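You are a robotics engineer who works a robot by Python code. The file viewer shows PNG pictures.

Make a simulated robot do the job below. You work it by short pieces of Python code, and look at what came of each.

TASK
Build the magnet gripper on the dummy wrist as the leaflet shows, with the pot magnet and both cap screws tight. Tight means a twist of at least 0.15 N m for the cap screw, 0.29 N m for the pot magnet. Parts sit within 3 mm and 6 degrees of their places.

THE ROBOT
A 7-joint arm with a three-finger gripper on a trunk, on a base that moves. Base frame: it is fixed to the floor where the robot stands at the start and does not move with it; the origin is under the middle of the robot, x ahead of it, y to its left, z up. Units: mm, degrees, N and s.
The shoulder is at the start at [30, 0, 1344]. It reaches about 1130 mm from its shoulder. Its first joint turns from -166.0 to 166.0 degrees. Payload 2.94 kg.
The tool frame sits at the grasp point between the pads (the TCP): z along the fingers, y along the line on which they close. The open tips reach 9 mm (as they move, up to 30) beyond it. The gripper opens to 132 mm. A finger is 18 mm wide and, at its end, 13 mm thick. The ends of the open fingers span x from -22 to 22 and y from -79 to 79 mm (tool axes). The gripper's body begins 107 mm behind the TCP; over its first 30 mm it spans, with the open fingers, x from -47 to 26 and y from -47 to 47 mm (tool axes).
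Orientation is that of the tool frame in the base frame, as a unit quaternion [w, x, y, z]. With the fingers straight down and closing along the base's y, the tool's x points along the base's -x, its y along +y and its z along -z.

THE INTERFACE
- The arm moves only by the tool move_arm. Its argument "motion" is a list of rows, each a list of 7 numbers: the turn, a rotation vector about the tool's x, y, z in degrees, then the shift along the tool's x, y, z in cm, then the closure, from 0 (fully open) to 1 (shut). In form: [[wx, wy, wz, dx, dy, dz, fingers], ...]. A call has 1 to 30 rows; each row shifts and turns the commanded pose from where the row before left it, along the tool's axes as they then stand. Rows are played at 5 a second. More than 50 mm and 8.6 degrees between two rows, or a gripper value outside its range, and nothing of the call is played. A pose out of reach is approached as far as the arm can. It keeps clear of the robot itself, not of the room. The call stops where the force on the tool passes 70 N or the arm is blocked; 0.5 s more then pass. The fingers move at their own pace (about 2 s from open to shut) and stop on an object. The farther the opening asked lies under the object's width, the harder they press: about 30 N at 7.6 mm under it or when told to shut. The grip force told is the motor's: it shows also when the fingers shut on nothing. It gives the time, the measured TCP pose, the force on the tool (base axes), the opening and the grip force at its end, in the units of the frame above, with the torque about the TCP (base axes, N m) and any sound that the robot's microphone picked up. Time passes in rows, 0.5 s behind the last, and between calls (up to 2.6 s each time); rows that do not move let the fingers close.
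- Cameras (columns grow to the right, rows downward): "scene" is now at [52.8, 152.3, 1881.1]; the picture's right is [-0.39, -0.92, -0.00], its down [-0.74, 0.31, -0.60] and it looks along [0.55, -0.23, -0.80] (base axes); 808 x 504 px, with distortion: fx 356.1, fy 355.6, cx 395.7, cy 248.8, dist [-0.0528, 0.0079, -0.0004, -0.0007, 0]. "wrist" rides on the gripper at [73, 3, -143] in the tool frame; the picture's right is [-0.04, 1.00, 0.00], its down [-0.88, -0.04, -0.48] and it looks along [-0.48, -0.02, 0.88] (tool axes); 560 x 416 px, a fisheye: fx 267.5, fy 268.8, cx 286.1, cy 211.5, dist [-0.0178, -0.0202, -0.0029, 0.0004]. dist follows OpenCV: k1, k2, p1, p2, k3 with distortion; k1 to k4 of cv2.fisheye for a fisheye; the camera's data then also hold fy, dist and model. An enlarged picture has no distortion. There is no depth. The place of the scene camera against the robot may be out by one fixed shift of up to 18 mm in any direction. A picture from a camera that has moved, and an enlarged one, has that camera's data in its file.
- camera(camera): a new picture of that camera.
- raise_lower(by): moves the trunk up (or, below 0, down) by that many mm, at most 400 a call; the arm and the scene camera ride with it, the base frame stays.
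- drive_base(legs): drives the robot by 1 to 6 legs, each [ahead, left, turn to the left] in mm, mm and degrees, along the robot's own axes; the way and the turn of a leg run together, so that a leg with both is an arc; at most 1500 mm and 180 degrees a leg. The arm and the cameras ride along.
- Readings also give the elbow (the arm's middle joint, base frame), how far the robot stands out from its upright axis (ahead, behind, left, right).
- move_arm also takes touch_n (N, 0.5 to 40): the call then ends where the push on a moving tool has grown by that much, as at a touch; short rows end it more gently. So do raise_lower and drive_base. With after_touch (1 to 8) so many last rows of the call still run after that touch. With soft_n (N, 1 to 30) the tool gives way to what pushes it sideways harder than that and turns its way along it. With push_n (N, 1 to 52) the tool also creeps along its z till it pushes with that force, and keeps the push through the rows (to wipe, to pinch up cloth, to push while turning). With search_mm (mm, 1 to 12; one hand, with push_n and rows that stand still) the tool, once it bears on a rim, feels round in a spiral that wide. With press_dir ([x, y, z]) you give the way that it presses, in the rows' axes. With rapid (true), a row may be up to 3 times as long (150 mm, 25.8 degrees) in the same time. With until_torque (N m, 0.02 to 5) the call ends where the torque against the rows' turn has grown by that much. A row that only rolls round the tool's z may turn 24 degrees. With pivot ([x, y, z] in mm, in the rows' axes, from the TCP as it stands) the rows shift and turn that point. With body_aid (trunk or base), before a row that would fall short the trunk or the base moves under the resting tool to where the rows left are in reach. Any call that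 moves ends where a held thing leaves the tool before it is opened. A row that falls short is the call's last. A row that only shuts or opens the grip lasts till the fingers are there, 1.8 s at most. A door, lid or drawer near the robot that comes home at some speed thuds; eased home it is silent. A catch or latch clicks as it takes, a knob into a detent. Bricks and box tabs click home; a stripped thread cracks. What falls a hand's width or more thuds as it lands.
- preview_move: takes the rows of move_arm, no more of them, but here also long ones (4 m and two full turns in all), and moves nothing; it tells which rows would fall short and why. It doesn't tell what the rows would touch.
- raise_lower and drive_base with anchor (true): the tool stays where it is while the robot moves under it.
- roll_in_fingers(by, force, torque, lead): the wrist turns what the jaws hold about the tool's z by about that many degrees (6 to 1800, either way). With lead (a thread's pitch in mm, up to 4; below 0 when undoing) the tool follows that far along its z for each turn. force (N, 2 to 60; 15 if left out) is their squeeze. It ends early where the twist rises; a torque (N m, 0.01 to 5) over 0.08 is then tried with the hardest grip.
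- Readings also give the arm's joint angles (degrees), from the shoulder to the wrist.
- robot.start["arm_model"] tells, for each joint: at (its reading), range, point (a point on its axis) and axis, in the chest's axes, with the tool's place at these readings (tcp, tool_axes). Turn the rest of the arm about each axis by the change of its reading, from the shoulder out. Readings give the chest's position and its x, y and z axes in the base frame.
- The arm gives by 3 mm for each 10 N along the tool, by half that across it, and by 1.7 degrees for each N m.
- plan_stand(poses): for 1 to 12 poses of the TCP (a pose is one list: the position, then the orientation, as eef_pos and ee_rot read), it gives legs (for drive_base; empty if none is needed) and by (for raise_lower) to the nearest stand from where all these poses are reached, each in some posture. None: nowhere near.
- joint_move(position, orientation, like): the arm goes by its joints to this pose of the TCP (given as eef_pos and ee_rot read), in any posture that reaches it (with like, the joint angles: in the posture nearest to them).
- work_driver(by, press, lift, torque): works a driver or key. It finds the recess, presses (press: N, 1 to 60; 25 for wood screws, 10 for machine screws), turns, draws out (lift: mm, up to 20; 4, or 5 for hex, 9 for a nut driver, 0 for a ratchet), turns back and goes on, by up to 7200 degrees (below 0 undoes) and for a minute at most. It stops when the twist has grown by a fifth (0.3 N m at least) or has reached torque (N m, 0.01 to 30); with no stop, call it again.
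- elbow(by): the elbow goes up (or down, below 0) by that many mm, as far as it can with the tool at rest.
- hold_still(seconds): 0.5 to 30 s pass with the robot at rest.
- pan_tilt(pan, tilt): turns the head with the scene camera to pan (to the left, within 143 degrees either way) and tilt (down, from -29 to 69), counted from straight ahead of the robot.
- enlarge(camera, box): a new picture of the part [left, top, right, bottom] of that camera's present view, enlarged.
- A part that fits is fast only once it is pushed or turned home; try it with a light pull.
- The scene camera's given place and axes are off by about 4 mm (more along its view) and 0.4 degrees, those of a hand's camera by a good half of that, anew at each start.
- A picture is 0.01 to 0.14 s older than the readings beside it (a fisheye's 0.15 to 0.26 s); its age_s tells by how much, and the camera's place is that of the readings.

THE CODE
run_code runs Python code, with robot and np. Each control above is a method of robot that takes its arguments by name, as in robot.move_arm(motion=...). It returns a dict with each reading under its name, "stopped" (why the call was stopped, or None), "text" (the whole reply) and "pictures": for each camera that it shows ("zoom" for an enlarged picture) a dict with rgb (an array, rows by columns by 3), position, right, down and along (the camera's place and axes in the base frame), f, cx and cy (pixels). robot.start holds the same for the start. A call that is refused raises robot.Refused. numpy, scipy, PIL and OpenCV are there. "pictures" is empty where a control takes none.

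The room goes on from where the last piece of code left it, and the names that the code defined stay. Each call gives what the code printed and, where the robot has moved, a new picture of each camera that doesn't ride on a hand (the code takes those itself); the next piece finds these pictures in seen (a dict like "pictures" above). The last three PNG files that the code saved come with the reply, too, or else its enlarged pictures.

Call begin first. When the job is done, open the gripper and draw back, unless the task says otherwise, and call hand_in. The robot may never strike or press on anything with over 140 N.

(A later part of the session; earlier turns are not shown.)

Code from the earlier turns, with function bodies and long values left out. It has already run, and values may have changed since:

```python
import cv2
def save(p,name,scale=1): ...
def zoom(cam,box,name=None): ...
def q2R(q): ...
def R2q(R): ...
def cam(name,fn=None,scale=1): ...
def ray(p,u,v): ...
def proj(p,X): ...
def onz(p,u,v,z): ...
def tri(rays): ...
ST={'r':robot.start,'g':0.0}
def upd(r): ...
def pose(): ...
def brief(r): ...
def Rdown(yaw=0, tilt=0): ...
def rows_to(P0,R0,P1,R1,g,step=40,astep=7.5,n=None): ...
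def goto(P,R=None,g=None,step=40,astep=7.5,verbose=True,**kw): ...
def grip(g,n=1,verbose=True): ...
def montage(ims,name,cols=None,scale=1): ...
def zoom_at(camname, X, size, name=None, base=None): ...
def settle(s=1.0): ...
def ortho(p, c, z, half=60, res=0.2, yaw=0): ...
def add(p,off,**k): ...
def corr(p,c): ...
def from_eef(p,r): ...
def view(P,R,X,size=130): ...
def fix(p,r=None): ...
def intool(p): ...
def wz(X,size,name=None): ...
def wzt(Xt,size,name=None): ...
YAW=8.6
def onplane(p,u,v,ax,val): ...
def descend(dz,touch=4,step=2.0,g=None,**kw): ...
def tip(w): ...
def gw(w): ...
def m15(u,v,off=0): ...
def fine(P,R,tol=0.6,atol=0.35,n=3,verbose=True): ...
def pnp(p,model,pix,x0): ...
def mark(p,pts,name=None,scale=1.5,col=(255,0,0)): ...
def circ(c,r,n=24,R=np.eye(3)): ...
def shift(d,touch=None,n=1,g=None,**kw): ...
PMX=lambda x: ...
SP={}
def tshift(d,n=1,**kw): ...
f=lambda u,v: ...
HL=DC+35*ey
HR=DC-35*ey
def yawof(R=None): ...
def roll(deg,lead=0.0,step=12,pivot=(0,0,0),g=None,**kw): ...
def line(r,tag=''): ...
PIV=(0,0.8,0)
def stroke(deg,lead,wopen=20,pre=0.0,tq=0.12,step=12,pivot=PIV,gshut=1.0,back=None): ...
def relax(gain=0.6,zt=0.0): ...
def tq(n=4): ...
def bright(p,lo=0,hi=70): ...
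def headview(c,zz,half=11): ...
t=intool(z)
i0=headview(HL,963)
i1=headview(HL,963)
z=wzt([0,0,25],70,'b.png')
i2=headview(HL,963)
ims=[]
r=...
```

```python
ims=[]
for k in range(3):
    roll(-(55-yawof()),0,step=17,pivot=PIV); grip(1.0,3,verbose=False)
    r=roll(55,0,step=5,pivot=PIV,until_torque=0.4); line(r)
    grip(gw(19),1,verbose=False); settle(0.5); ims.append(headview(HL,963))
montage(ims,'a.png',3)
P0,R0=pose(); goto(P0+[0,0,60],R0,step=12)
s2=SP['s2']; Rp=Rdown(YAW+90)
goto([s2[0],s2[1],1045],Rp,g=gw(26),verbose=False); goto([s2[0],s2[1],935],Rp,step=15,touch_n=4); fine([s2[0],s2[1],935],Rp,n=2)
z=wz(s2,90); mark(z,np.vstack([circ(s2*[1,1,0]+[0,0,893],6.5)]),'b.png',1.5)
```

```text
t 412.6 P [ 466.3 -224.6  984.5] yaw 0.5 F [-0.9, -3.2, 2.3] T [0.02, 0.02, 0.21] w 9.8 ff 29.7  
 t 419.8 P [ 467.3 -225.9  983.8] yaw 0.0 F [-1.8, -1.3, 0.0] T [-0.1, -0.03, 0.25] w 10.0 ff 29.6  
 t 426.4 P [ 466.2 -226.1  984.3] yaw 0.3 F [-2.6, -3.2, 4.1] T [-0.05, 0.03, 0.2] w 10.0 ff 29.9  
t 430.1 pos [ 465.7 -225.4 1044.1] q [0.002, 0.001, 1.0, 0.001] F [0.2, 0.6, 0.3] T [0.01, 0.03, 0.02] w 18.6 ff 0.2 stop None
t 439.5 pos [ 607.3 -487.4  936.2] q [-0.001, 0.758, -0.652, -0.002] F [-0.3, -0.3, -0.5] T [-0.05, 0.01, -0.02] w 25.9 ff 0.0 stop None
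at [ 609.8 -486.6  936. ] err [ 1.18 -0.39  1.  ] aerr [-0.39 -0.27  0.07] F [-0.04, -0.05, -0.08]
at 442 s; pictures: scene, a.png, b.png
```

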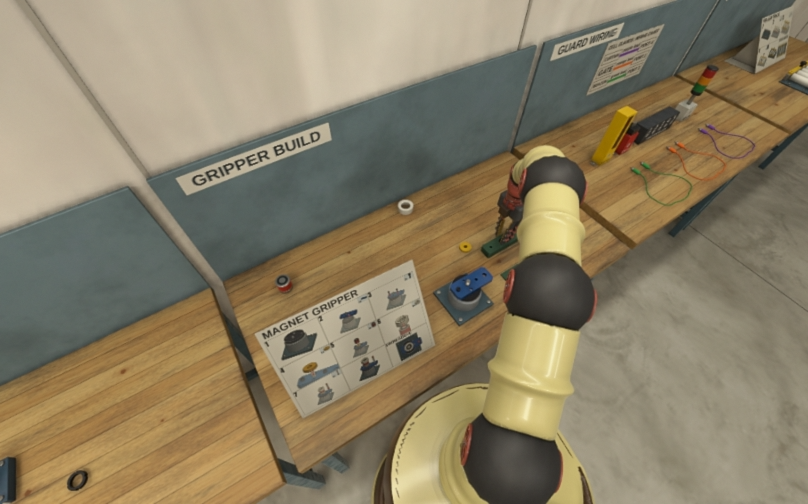

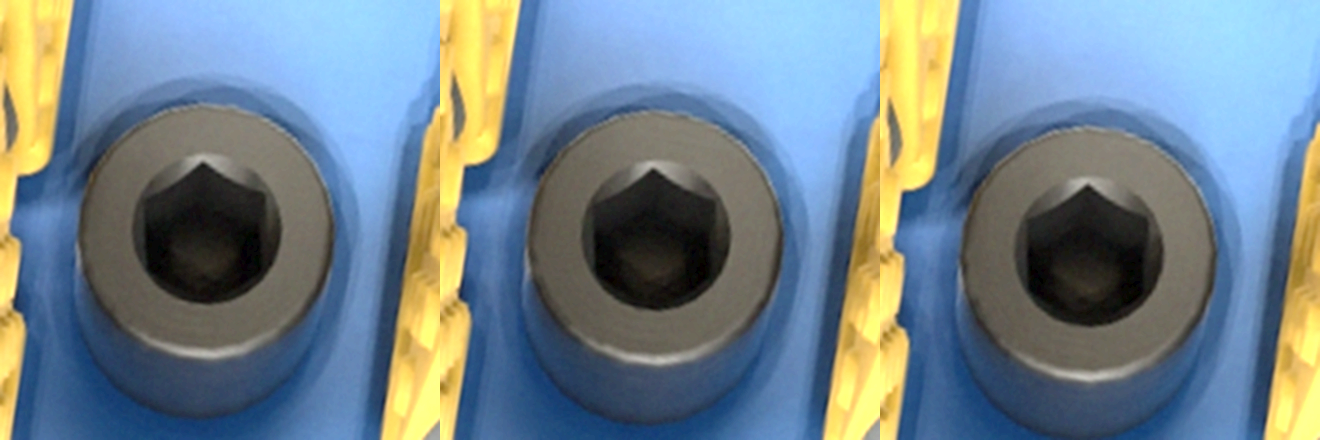

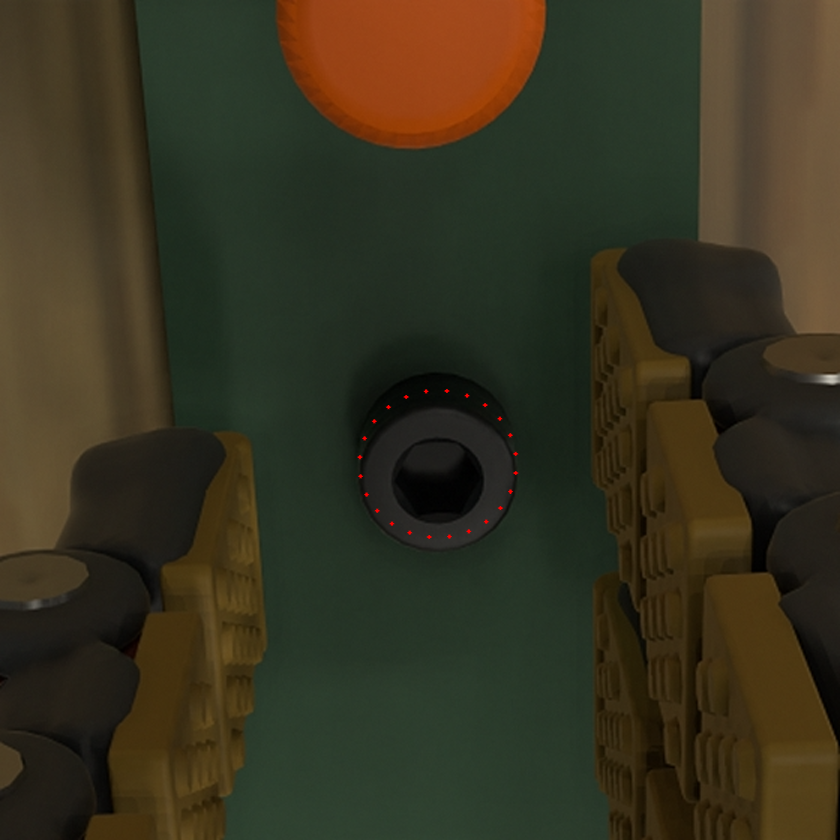

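```python
t=intool(z); h=onplane(t,*m15(439,481),2,41.5); print(h)
tshift([h[0],h[1]-0.5,15],n=3,touch=4); r=descend(10,touch=2.5,step=0.8); settle(0.5)
z=wzt([0,0,20],90,'a.png')
```

```text
[-0.81  1.   41.5 ]
t 443.3 pos [ 609. -485.  922.] q [0.001, 0.759, -0.652, 0.004] F [0.1, 0.3, 1.0] T [0.04, -0.04, -0.03] w 25.9 ff 0.2 stop None
t 444.9 pos [ 607.2 -485.8  917.1] q [0.002, 0.759, -0.652, 0.003] F [0.1, -1.2, 0.4] T [-0.01, 0.05, 0.01] w 25.9 ff 0.1 stop stopped in row 5: the force on the tool changed by as much as was asked; the commanded pose now lies on the row's line, as far along as the tool got
at 445 s; pictures: scene, a.png
```

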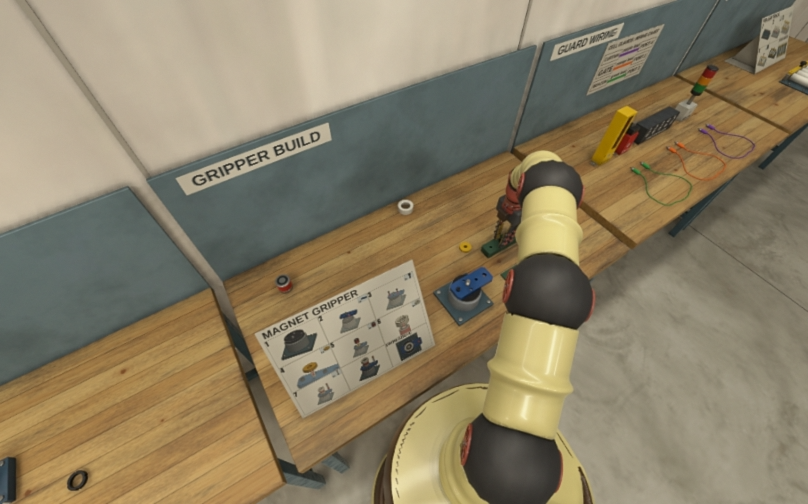

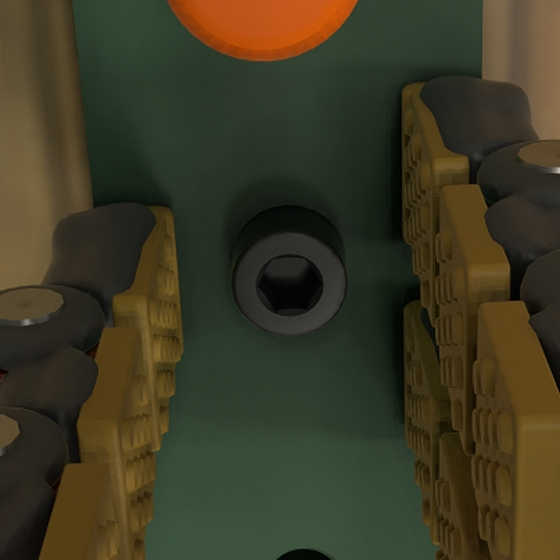

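```python
t=intool(z); h=onplane(t,290,285,2,22); print(h)
tshift([h[0],h[1]-0.4,-0.2]); grip(gw(16),1); grip(1.0,3); r=settle(0.5); print(r['mean force'])
P0,R0=pose(); r=goto(P0+[0,0,35],R0,step=3,touch_n=8); settle(0.6)
z2=wzt([0,0,30],90)
if not r['stopped']:
    goto([P0[0],P0[1],1045],Rp,verbose=False); goto([540,-390,1045],Rdown(10),verbose=False)
    Rs=Rdown(-70); goto([HR[0],HR[1],1045],Rs,step=30,verbose=False); goto([HR[0],HR[1],1013],Rs,step=8,touch_n=3); fine([HR[0],HR[1],1013],Rs,n=1)
    z=wzt([0,0,45],90); montage([cv2.resize(z2['rgb'],None,fx=1.5,fy=1.5),mark(z,circ(HR,4.9))],'a.png',2)
```

```text
[ 1.64 -0.2  22.  ]
t 445.9 pos [ 608.3 -486.4  917.4] q [0.001, 0.759, -0.651, 0.002] F [0.4, 0.1, 1.9] T [0.05, 0.03, 0.0] w 25.9 ff 0.0 stop None
t 446.7 pos [ 606.5 -487.7  917.3] q [0.001, 0.759, -0.651, 0.002] F [0.2, 0.4, -0.5] T [0.02, 0.0, 0.02] w 16.0 ff 0.0 stop None
t 448.1 pos [ 610.  -486.4  916.7] q [0.001, 0.759, -0.651, 0.001] F [1.0, -0.2, 0.5] T [0.01, 0.01, -0.02] w 10.6 ff 29.8 stop None
[-0.22, -0.09, 0.2]
t 451.4 pos [ 610.6 -485.5  952.4] q [0.001, 0.759, -0.651, 0.001] F [0.1, -0.9, -0.3] T [0.04, 0.01, -0.02] w 10.6 ff 29.4 stop None
t 460.2 pos [ 476.7 -294.1 1012.6] q [0.002, 0.572, 0.82, -0.002] F [-0.3, 0.0, 0.5] T [0.02, 0.0, 0.02] w 10.6 ff 29.7 stop None
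at [ 477.5 -293.6 1013.7] err [-0.03  0.71  0.7 ] aerr [ 0.28 -0.2  -0.21] F [-0.12, 0.14, -0.31]
at 462 s; pictures: scene, a.png
```

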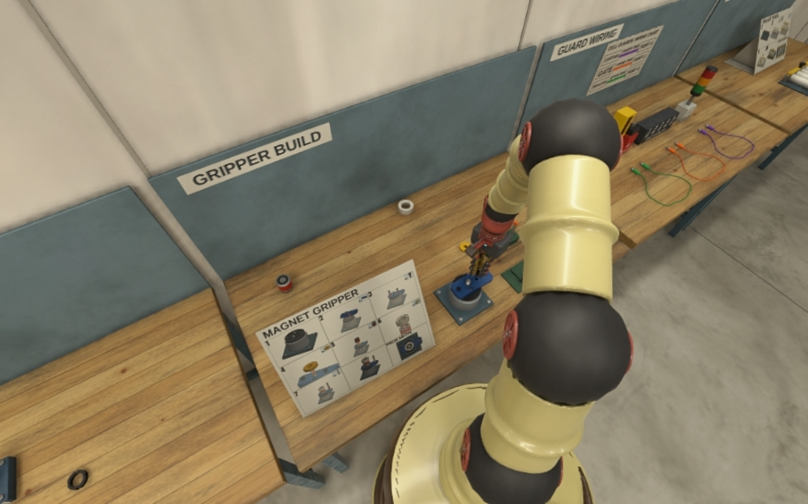

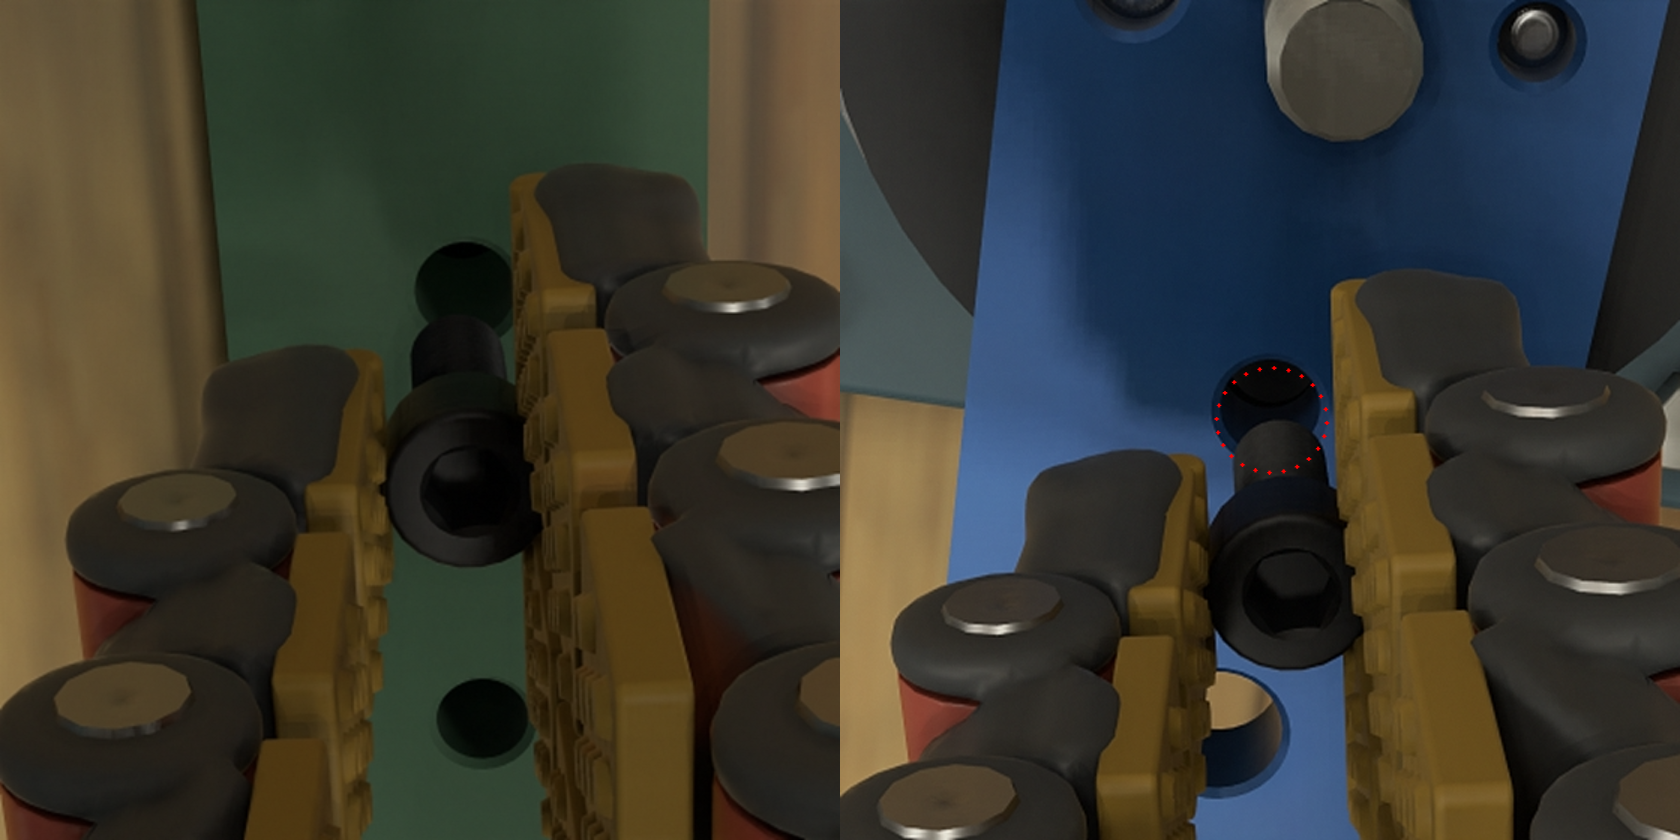

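```python
t=intool(z); P0,R0=pose(); h=onplane(t,*m15(1269,411,840),2,P0[2]-954.5); print(h, onplane(t,*m15(1281,420,840),0,3.6))
tshift([h[0]-0.0,h[1]-0.6,5],n=2); settle(0.8)
z=wzt([0,0,45],90); mark(z,circ(HR,4.9),'a.png',1.5)
```

```text
[ 0.55 -0.49 59.2 ] [ 3.6   0.59 48.54]
t 462.5 pos [ 476.1 -294.3 1007.5] q [0.0, 0.575, 0.818, 0.003] F [-0.4, -1.1, -0.7] T [0.02, 0.0, 0.0] w 10.6 ff 29.9 stop None
at 463 s; pictures: scene, a.png
```

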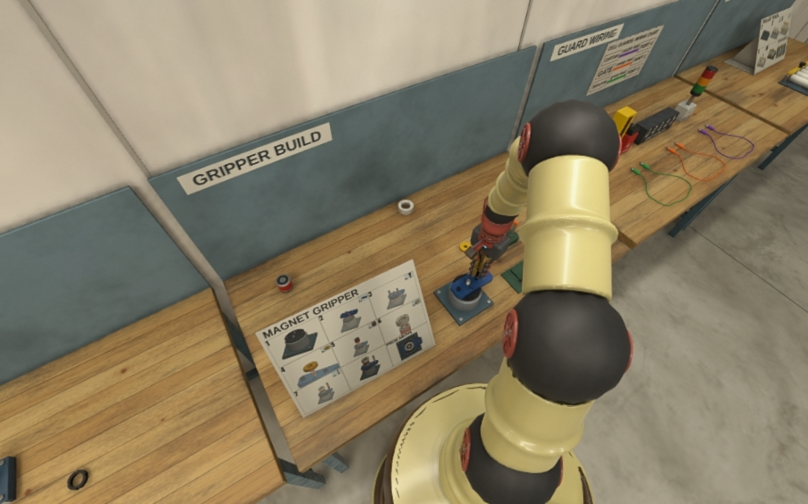

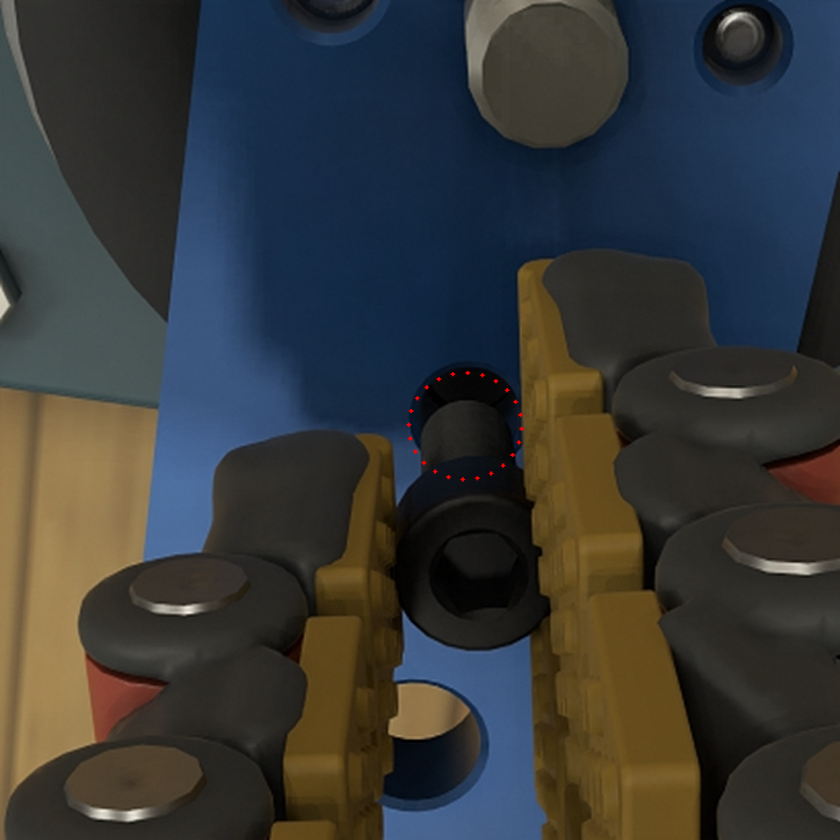

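```python
r=descend(24,touch=3,step=1.0); r=settle(0.6); line(r)
if r['eef_pos'][2]<993:
    relax(zt=4); line(settle(0.5))
    r=roll(125,1.25,step=8,pivot=PIV,until_torque=0.15); line(r); line(settle(0.5)); print(r['joint angles'])
z=wzt([0,0,35],110,'a.png')
```

```text
t 467.9 pos [ 477.  -294.7  989.9] q [0.0, 0.574, 0.819, 0.003] F [3.0, 0.9, -0.7] T [0.07, -0.06, 0.01] w 10.6 ff 30.1 stop stopped in row 21: the force on the tool changed by as much as was asked; the commanded pose now lies on the row's line, as far along as the tool got
 t 468.6 P [ 477.  -294.7  989.9] yaw -70.2 F [2.95, 0.96, -0.79] T [0.03, -0.07, 0.0] w 10.6 ff 29.6  
 t 470.0 P [ 477.  -294.7  989.9] yaw -70.2 F [1.93, -1.38, -0.98] T [0.0, -0.06, 0.01] w 10.6 ff 29.7  
 t 473.6 P [ 478.  -293.5  988.3] yaw 164.9 F [4.8, 0.9, -1.7] T [0.01, -0.05, -0.02] w 10.6 ff 29.9  
 t 474.1 P [ 478.  -293.5  988.3] yaw 164.9 F [2.9, 0.35, -0.53] T [-0.04, -0.02, -0.02] w 10.6 ff 30.1  
[33.5, 23.2, 40.8, 89.5, 0.8, 26.0, 160.9]
at 474 s; pictures: scene, a.png
```

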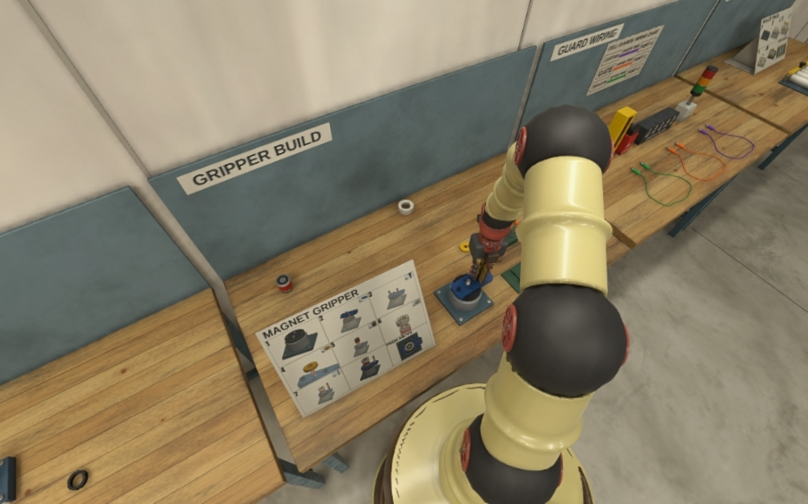

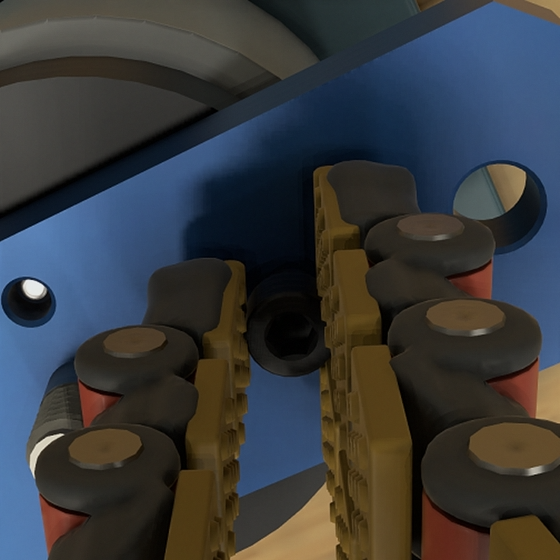

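```python
relax()
for i in range(3):
    r=stroke(125,1.25,pre=1.3); tshift([0,0,-1.3])
    if r['stopped']: break
    relax()
line(settle(0.5))
tshift([0,0,-2]); line(settle(0.5),'pull'); z=wzt([0,0,35],110,'a.png'); tshift([0,0,2]); line(settle(0.5))
```

```text
t 482.0 P [ 478.4 -293.2  987.3] yaw 164.9 F [0.5, 2.3, 4.3] T [-0.04, 0.0, 0.02] w 10.8 ff 29.5  
t 482.3 pos [ 478.4 -293.2  987.3] q [-0.002, 0.991, -0.131, 0.0] F [1.3, 1.8, 1.5] T [-0.01, -0.04, 0.03] w 10.8 ff 29.8 stop None
 t 490.5 P [ 478.7 -293.2  988.9] yaw 165.2 F [1.2, -4.2, 2.3] T [-0.15, -0.03, 0.0] w 10.7 ff 30.2  
t 490.9 pos [ 478.7 -293.2  988.9] q [0.001, 0.992, -0.13, -0.001] F [3.3, -3.5, -0.2] T [-0.11, -0.05, -0.02] w 10.7 ff 30.1 stop None
 t 498.8 P [ 478.  -293.1  987.8] yaw 165.3 F [-1.7, 0.8, 2.7] T [-0.03, 0.01, 0.02] w 9.8 ff 29.4  
t 499.3 pos [ 478.  -293.2  987.8] q [-0.002, 0.992, -0.128, -0.001] F [-1.7, -1.0, -0.2] T [-0.07, 0.01, -0.02] w 9.8 ff 30.0 stop None
 t 500.6 P [ 477.9 -293.2  987.8] yaw 165.3 F [0.86, 0.69, 0.16] T [-0.02, -0.01, -0.02] w 9.8 ff 30.0  
t 501.0 pos [ 477.9 -293.2  987.8] q [-0.003, 0.992, -0.128, 0.0] F [4.2, -0.8, -5.7] T [-0.04, -0.06, 0.02] w 9.8 ff 30.0 stop None
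pull t 501.5 P [ 477.9 -293.2  987.8] yaw 165.3 F [4.01, 0.27, -5.4] T [-0.03, -0.08, 0.01] w 9.8 ff 29.4  
t 501.9 pos [ 477.9 -293.2  987.8] q [-0.002, 0.992, -0.128, 0.0] F [3.2, 0.8, -0.3] T [0.02, -0.03, -0.02] w 9.8 ff 29.8 stop None
 t 502.4 P [ 477.9 -293.2  987.8] yaw 165.3 F [1.36, 1.72, 0.07] T [0.01, -0.03, -0.02] w 9.8 ff 30.0
at 502 s; pictures: scene, a.png
```

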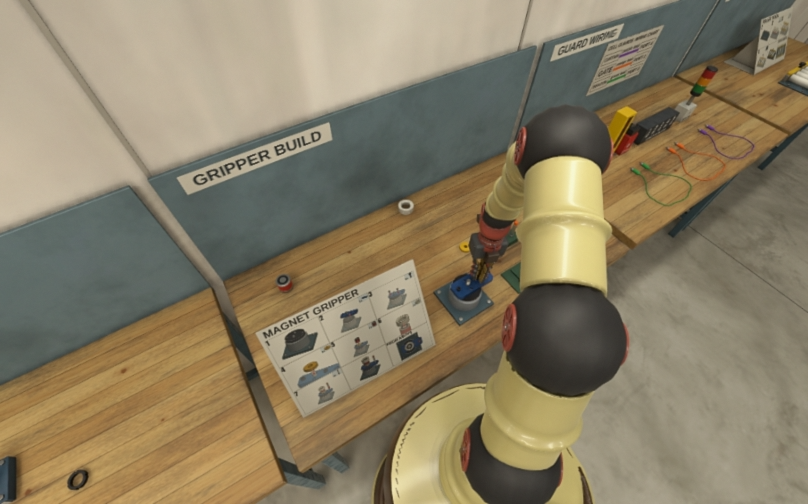

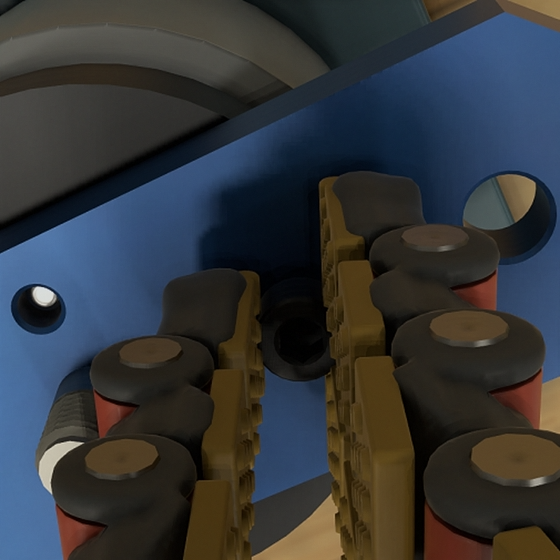

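```python
grip(gw(19),1); r=descend(8,touch=2.5,step=0.6); tshift([0,0,-1.2])
for i in range(12):
    r=stroke(125,0.0,wopen=19,step=10,tq=0.14)
    if r['stopped']: break
    F=np.array(settle(0.5)['mean force']); shift_=0.5*F*np.array([.15,.15,0]); 
    if np.linalg.norm(shift_)>0.15: upd(robot.move_arm(motion=[[0,0,0,*map(float,pose()[1].T@shift_/10),ST['g']]]))
line(settle(0.5)); z=wzt([0,0,25],90,'a.png')
```

```text
t 503.4 pos [ 478.6 -295.2  989.4] q [-0.003, 0.992, -0.127, 0.0] F [-0.1, 0.4, 0.2] T [-0.03, 0.0, 0.01] w 18.2 ff 0.0 stop None
t 506.6 pos [ 479.5 -293.7  982.6] q [-0.003, 0.992, -0.127, 0.0] F [-0.7, -0.5, 0.1] T [0.03, 0.02, 0.01] w 18.2 ff 0.1 stop stopped in row 14: the force on the tool changed by as much as was asked; the commanded pose now lies on the row's line, as far along as the tool got
t 507.1 pos [ 477.7 -292.3  984.4] q [-0.003, 0.992, -0.127, 0.0] F [1.2, -0.6, -0.2] T [-0.01, -0.02, -0.01] w 18.2 ff 0.0 stop None
 t 513.5 P [ 477.8 -294.6  984.5] yaw 164.9 F [1.7, -2.1, -0.2] T [-0.08, -0.04, 0.0] w 11.1 ff 29.8  
 t 521.4 P [ 477.9 -292.2  982.1] yaw 164.9 F [0.9, 2.9, 0.3] T [0.01, -0.04, 0.0] w 11.2 ff 29.7  
 t 529.5 P [ 479.6 -293.4  983.6] yaw 165.1 F [0.8, -1.6, -0.5] T [-0.01, -0.03, 0.05] w 11.1 ff 29.3  
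 t 537.4 P [ 477.1 -293.7  982.7] yaw 164.9 F [3.0, 0.7, -0.1] T [-0.04, -0.01, -0.01] w 11.2 ff 29.7  
 t 545.6 P [ 478.3 -293.1  983.5] yaw 164.9 F [-1.7, -1.7, -1.0] T [-0.04, 0.0, 0.02] w 11.2 ff 29.8  
 t 553.3 P [ 478.7 -293.1  984.5] yaw 164.6 F [1.9, 2.1, 0.1] T [0.0, -0.02, -0.01] w 11.1 ff 30.2  
 t 561.3 P [ 477.8 -292.9  984.9] yaw 164.6 F [-0.8, 2.7, -0.1] T [0.02, 0.01, 0.02] w 10.6 ff 30.1  
 t 569.1 P [ 477.5 -293.1  984. ] yaw 164.7 F [-1.7, -1.2, -0.7] T [-0.07, 0.0, -0.01] w 11.0 ff 30.2  
 t 576.8 P [ 478.  -292.9  985.3] yaw 164.6 F [2.4, -0.1, -1.3] T [-0.07, -0.04, 0.01] w 11.1 ff 30.1  
 t 584.9 P [ 478.3 -292.6  984.6] yaw 164.7 F [3.1, 1.8, 0.3] T [-0.03, -0.02, 0.07] w 10.3 ff 30.2  
 t 591.5 P [ 476.2 -293.8  983.9] yaw -109.7 F [-2.5, -2.0, 0.2] T [-0.09, 0.05, -0.02] w 9.5 ff 30.1 stopped in row 5: the torque grew by the amount asked; the commanded pose is now the measured one 
 t 592.0 P [ 476.2 -293.8  983.9] yaw -109.7 F [-2.7, -1.77, -0.06] T [-0.09, 0.05, 0.0] w 9.5 ff 30.2
at 592 s; pictures: scene, a.png
```

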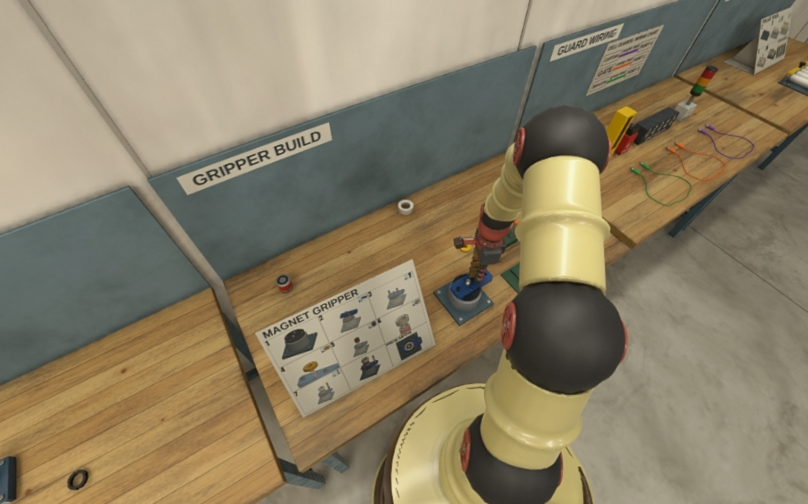

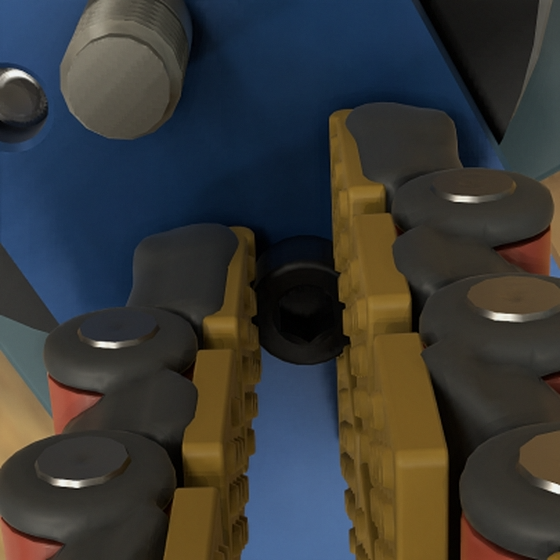

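```python
def yaw2(): 
    y=yawof(); return y-360 if y>150 else y
ims=[]
for k in range(8):
    grip(gw(19),1,verbose=False); roll(-(-100-yaw2()),0,step=17,pivot=PIV); grip(1.0,3,verbose=False)
    r=roll(50,0,step=5,pivot=PIV,until_torque=0.4); line(r)
    grip(gw(19),1,verbose=False); settle(0.5); ims.append(headview(HR,963))
montage(ims,'a.png',4)
```

```text
t 598.1 P [ 477.1 -292.7  985.2] yaw -149.5 F [3.2, 2.0, 2.8] T [-0.01, -0.05, 0.21] w 10.6 ff 29.9  
 t 605.5 P [ 478.4 -292.   984.5] yaw -149.6 F [3.1, 0.3, 2.1] T [0.0, 0.01, 0.2] w 10.1 ff 29.5  
 t 613.1 P [ 477.8 -293.7  985.1] yaw -150.0 F [3.1, 1.7, 2.9] T [0.02, -0.02, 0.23] w 10.3 ff 29.9  
 t 619.8 P [ 477.8 -292.6  984.7] yaw -149.4 F [2.5, 0.9, 2.4] T [-0.05, -0.03, 0.25] w 10.1 ff 30.0  
 t 626.1 P [ 476.3 -292.3  983.3] yaw -149.1 F [-1.4, 1.3, 3.4] T [0.06, 0.03, 0.24] w 9.9 ff 29.9  
 t 632.7 P [ 477.3 -293.9  985. ] yaw -149.4 F [1.1, -2.7, 2.6] T [-0.02, -0.06, 0.18] w 10.0 ff 29.5  
 t 639.1 P [ 477.2 -292.7  985.5] yaw -149.9 F [-2.5, 0.4, 1.5] T [0.0, 0.11, 0.22] w 9.7 ff 30.3  
 t 645.6 P [ 477.5 -292.6  985.2] yaw -149.5 F [0.1, 2.8, 5.3] T [0.04, -0.04, 0.24] w 9.9 ff 29.9
at 648 s; pictures: scene, a.png
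```

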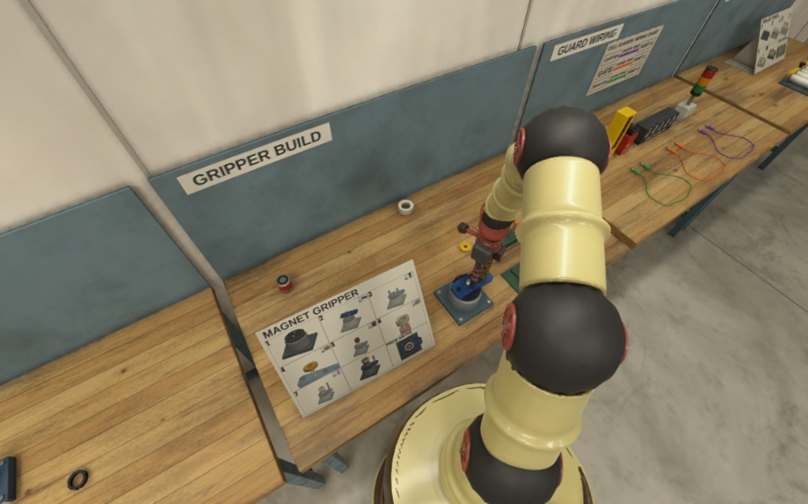

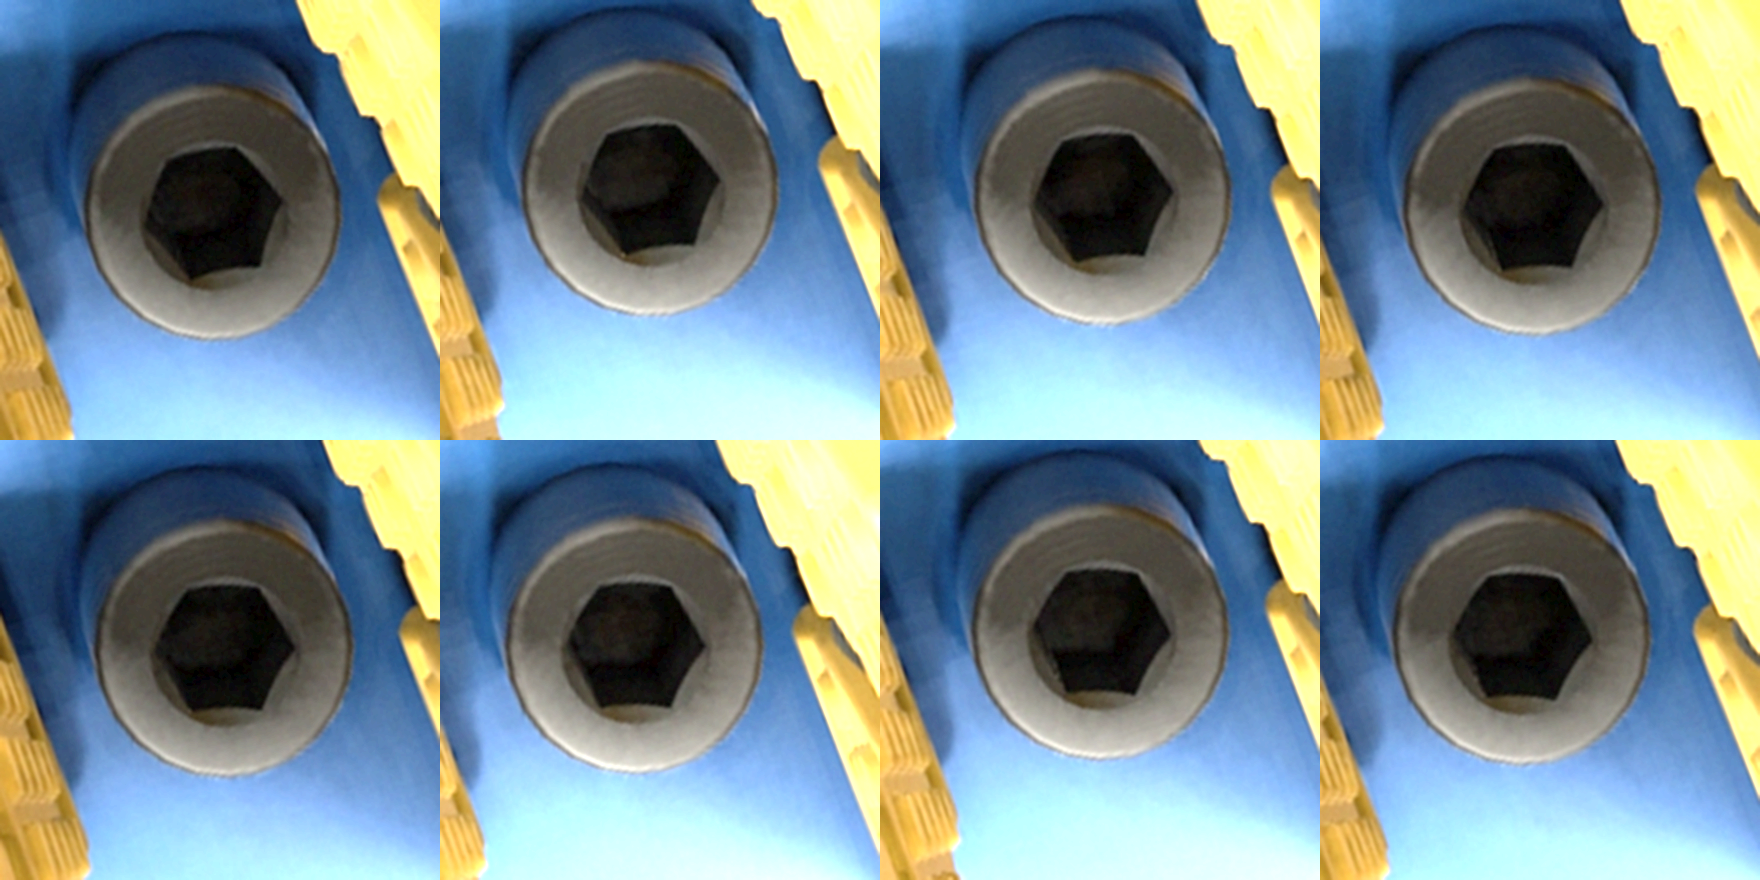

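```python
ims=[]; tshift([0,0,-0.6])
for k in range(4):
    grip(gw(19),1,verbose=False); roll(-(-100-yaw2()),0,step=17,pivot=PIV); grip(1.0,3,verbose=False)
    tshift([0,0,-0.5]); r=roll(56,0,step=7,pivot=PIV,until_torque=0.4); line(r)
    grip(gw(19),1,verbose=False); tshift([0,0,0.5]); settle(0.5); ims.append(headview(HR,963))
montage(ims,'a.png',4)
```

```text
t 648.2 pos [ 477.9 -292.5  984.8] q [-0.002, 0.966, 0.259, -0.001] F [0.0, 0.4, -0.6] T [0.04, 0.02, -0.04] w 18.8 ff 0.0 stop None
t 651.4 pos [ 476.6 -292.2  984.7] q [-0.002, 0.765, 0.645, 0.001] F [1.4, -0.8, -0.2] T [0.0, -0.06, 0.1] w 10.5 ff 30.6 stop None
 t 653.7 P [ 478.  -292.5  983.6] yaw -156.1 F [0.5, -1.6, 0.1] T [-0.01, -0.02, 0.08] w 9.9 ff 29.8  
t 655.1 pos [ 477.3 -292.9  984. ] q [0.0, 0.978, 0.207, -0.001] F [0.3, 0.1, 0.0] T [0.01, 0.02, 0.01] w 19.2 ff 0.0 stop None
t 658.8 pos [ 476.5 -295.2  983.8] q [-0.002, 0.765, 0.644, -0.002] F [-0.4, -0.2, 0.9] T [0.0, -0.02, -0.01] w 11.2 ff 30.3 stop None
 t 660.8 P [ 477.2 -293.5  984.3] yaw -155.6 F [-0.6, 0.9, -0.4] T [0.02, 0.04, 0.23] w 9.9 ff 29.5  
t 661.9 pos [ 477.1 -293.4  984. ] q [0.001, 0.978, 0.208, -0.001] F [-0.1, -0.4, -0.2] T [-0.01, 0.0, 0.01] w 18.7 ff 0.1 stop None
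t 665.8 pos [ 477.2 -292.4  984.5] q [0.0, 0.764, 0.645, 0.0] F [-2.0, 2.2, -0.6] T [0.09, 0.08, 0.03] w 10.7 ff 30.0 stop None
 t 668.2 P [ 480.2 -292.   984.8] yaw -155.8 F [5.6, 0.8, -1.2] T [0.07, -0.11, 0.23] w 13.3 ff 29.0  
t 670.3 pos [ 476.6 -292.9  985.4] q [0.001, 0.978, 0.21, 0.001] F [0.3, -0.5, 0.1] T [-0.01, 0.04, 0.0] w 19.0 ff 0.0 stop None
t 674.2 pos [ 476.2 -293.3  985.5] q [-0.002, 0.766, 0.643, -0.001] F [-0.2, -1.8, -0.7] T [-0.1, -0.09, 0.08] w 10.4 ff 29.9 stop None
 t 676.7 P [ 479.4 -291.9  984.3] yaw -156.0 F [6.4, 4.4, -0.5] T [0.01, -0.12, 0.16] w 13.1 ff 29.1  
t 678.7 pos [ 477.4 -291.9  985.1] q [-0.003, 0.979, 0.205, 0.0] F [0.3, -0.5, -1.0] T [0.0, -0.01, 0.02] w 18.9 ff 0.1 stop None
at 679 s; pictures: scene, a.png
```

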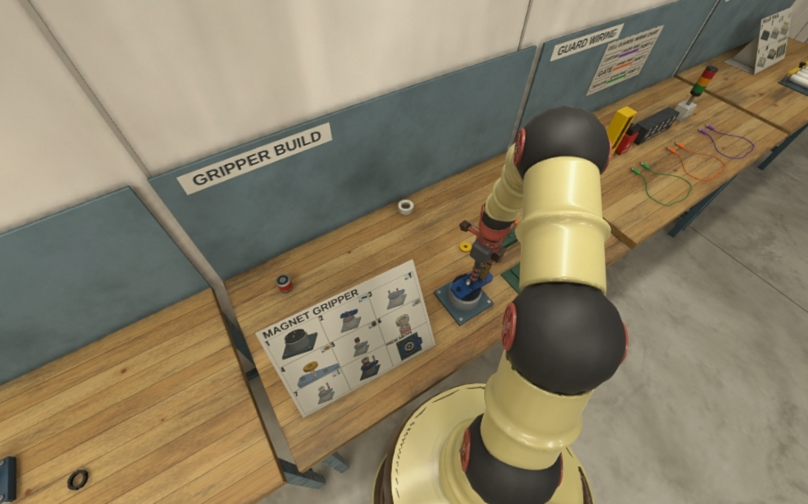

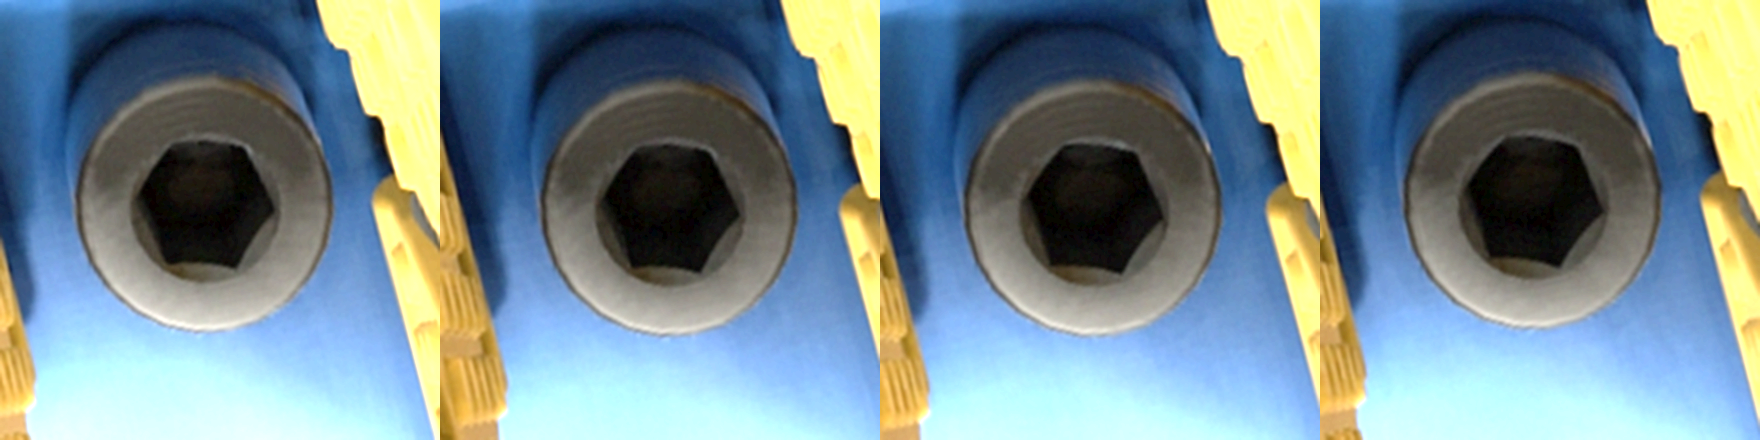

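```python
P0,R0=pose(); goto(P0+[0,0,45],R0,step=12,verbose=False)
goto([472,-260,1030],Rdown(-50),g=gw(22),verbose=False); goto([HL[0],HL[1],1030],Rdown(55),verbose=False)
goto([HL[0]+0.3,HL[1]-0.3,997],Rdown(55),step=8,touch_n=3); settle(0.8)
z=wzt([0,0,30],70,'a.png')
```

```text
t 689.0 pos [ 467.7 -227.4  996.6] q [-0.001, -0.463, 0.887, 0.001] F [-0.8, 0.2, -0.1] T [-0.06, 0.01, -0.03] w 21.8 ff 0.0 stop None
at 690 s; pictures: scene, a.png
```

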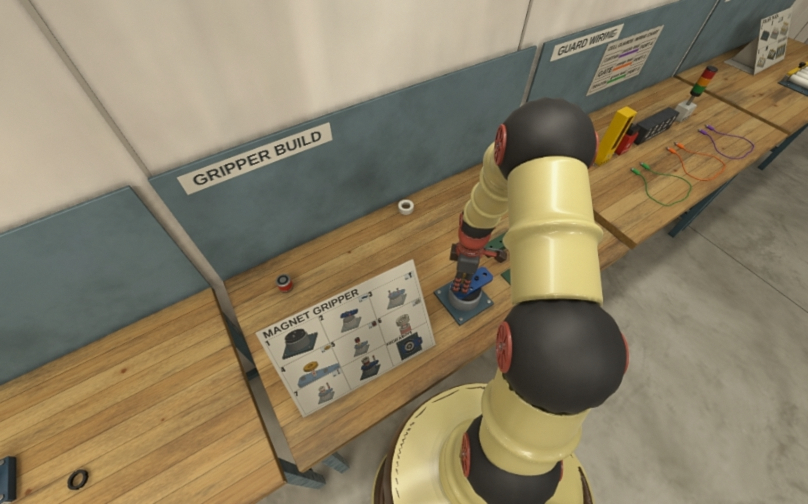

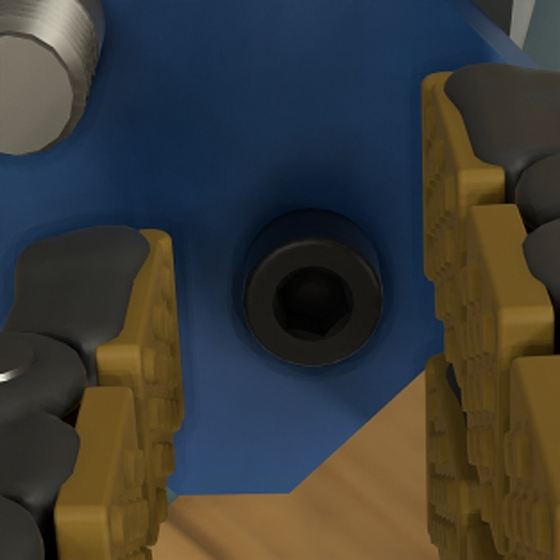

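```python
t=intool(z); P0,R0=pose(); h=onplane(t,313,303,2,P0[2]-962); print(h)
tshift([h[0],h[1]-0.9,6],n=2,touch=3); r=descend(10,touch=2.5,step=0.6)
if pose()[0][2]<987:
    tshift([0,0,-0.8]); ims=[]
    for k in range(5):
        grip(gw(19),1,verbose=False); 
        if k: roll(-(55-yawof()),0,step=17,pivot=PIV)
        grip(1.0,3,verbose=False)
        r=roll(54,0,step=6,pivot=PIV,until_torque=0.4); line(r)
        grip(gw(19),1,verbose=False); settle(0.5); ims.append(headview(HL,963))
    montage(ims,'a.png',5,0.8)
    P0,R0=pose(); goto(P0+[0,0,50],R0,step=12,verbose=False)
    WA=np.array([655,-367,866.])
    goto([WA[0],WA[1],1035],Rdown(YAW),g=gw(60),verbose=False); goto([WA[0],WA[1],970],Rdown(YAW)); settle(1)
    WV1=wz(WA,110); goto([WA[0],WA[1],970],Rdown(YAW+90)); settle(1); WV2=wz(WA,110); montage([WV1,WV2],'b.png',2,1.5)
```

```text
[-1.17  0.89 34.9 ]
t 690.9 pos [ 467.  -225.6  990.3] q [-0.001, -0.463, 0.886, 0.0] F [-0.4, 0.1, -0.3] T [0.03, 0.0, -0.04] w 21.8 ff 0.0 stop None
t 694.5 pos [ 468.2 -225.   983.3] q [-0.002, -0.462, 0.887, 0.0] F [-0.4, -1.7, 2.3] T [-0.03, 0.02, -0.02] w 21.8 ff 0.2 stop stopped in row 16: the force on the tool changed by as much as was asked; the commanded pose now lies on the row's line, as far along as the tool got
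t 694.7 pos [ 468.2 -225.1  983.4] q [-0.002, -0.462, 0.887, 0.0] F [0.1, 0.4, -0.4] T [0.04, 0.01, 0.0] w 21.8 ff 0.1 stop None
 t 699.7 P [ 466.4 -224.9  984. ] yaw 1.0 F [-3.0, -1.0, 2.8] T [-0.02, 0.1, 0.22] w 9.6 ff 29.4  
 t 706.1 P [ 465.8 -224.3  983.2] yaw 1.9 F [-6.9, 3.3, 4.0] T [0.05, 0.12, 0.25] w 12.7 ff 28.4  
 t 713.9 P [ 464.1 -225.   984.3] yaw 0.7 F [-5.8, 2.1, 3.6] T [0.06, 0.1, 0.24] w 12.8 ff 28.6  
 t 721.7 P [ 464.1 -224.4  984.1] yaw 0.9 F [-7.0, 1.3, 3.3] T [0.03, 0.12, 0.22] w 12.9 ff 28.9  
 t 729.3 P [ 464.4 -224.6  983.9] yaw 0.9 F [-7.7, 1.5, 3.5] T [0.02, 0.15, 0.2] w 12.6 ff 29.0  
t 735.9 pos [ 655.8 -367.4  969.3] q [-0.001, -0.073, 0.997, 0.002] F [-0.5, -0.4, 0.2] T [-0.06, -0.02, 0.01] w 59.9 ff 0.1 stop None
t 739.9 pos [ 654.9 -365.3  969.7] q [0.001, 0.759, -0.651, 0.002] F [-0.1, 0.2, 0.3] T [-0.04, -0.05, 0.0] w 59.9 ff 0.0 stop None
at 741 s; pictures: scene, a.png, b.png
```

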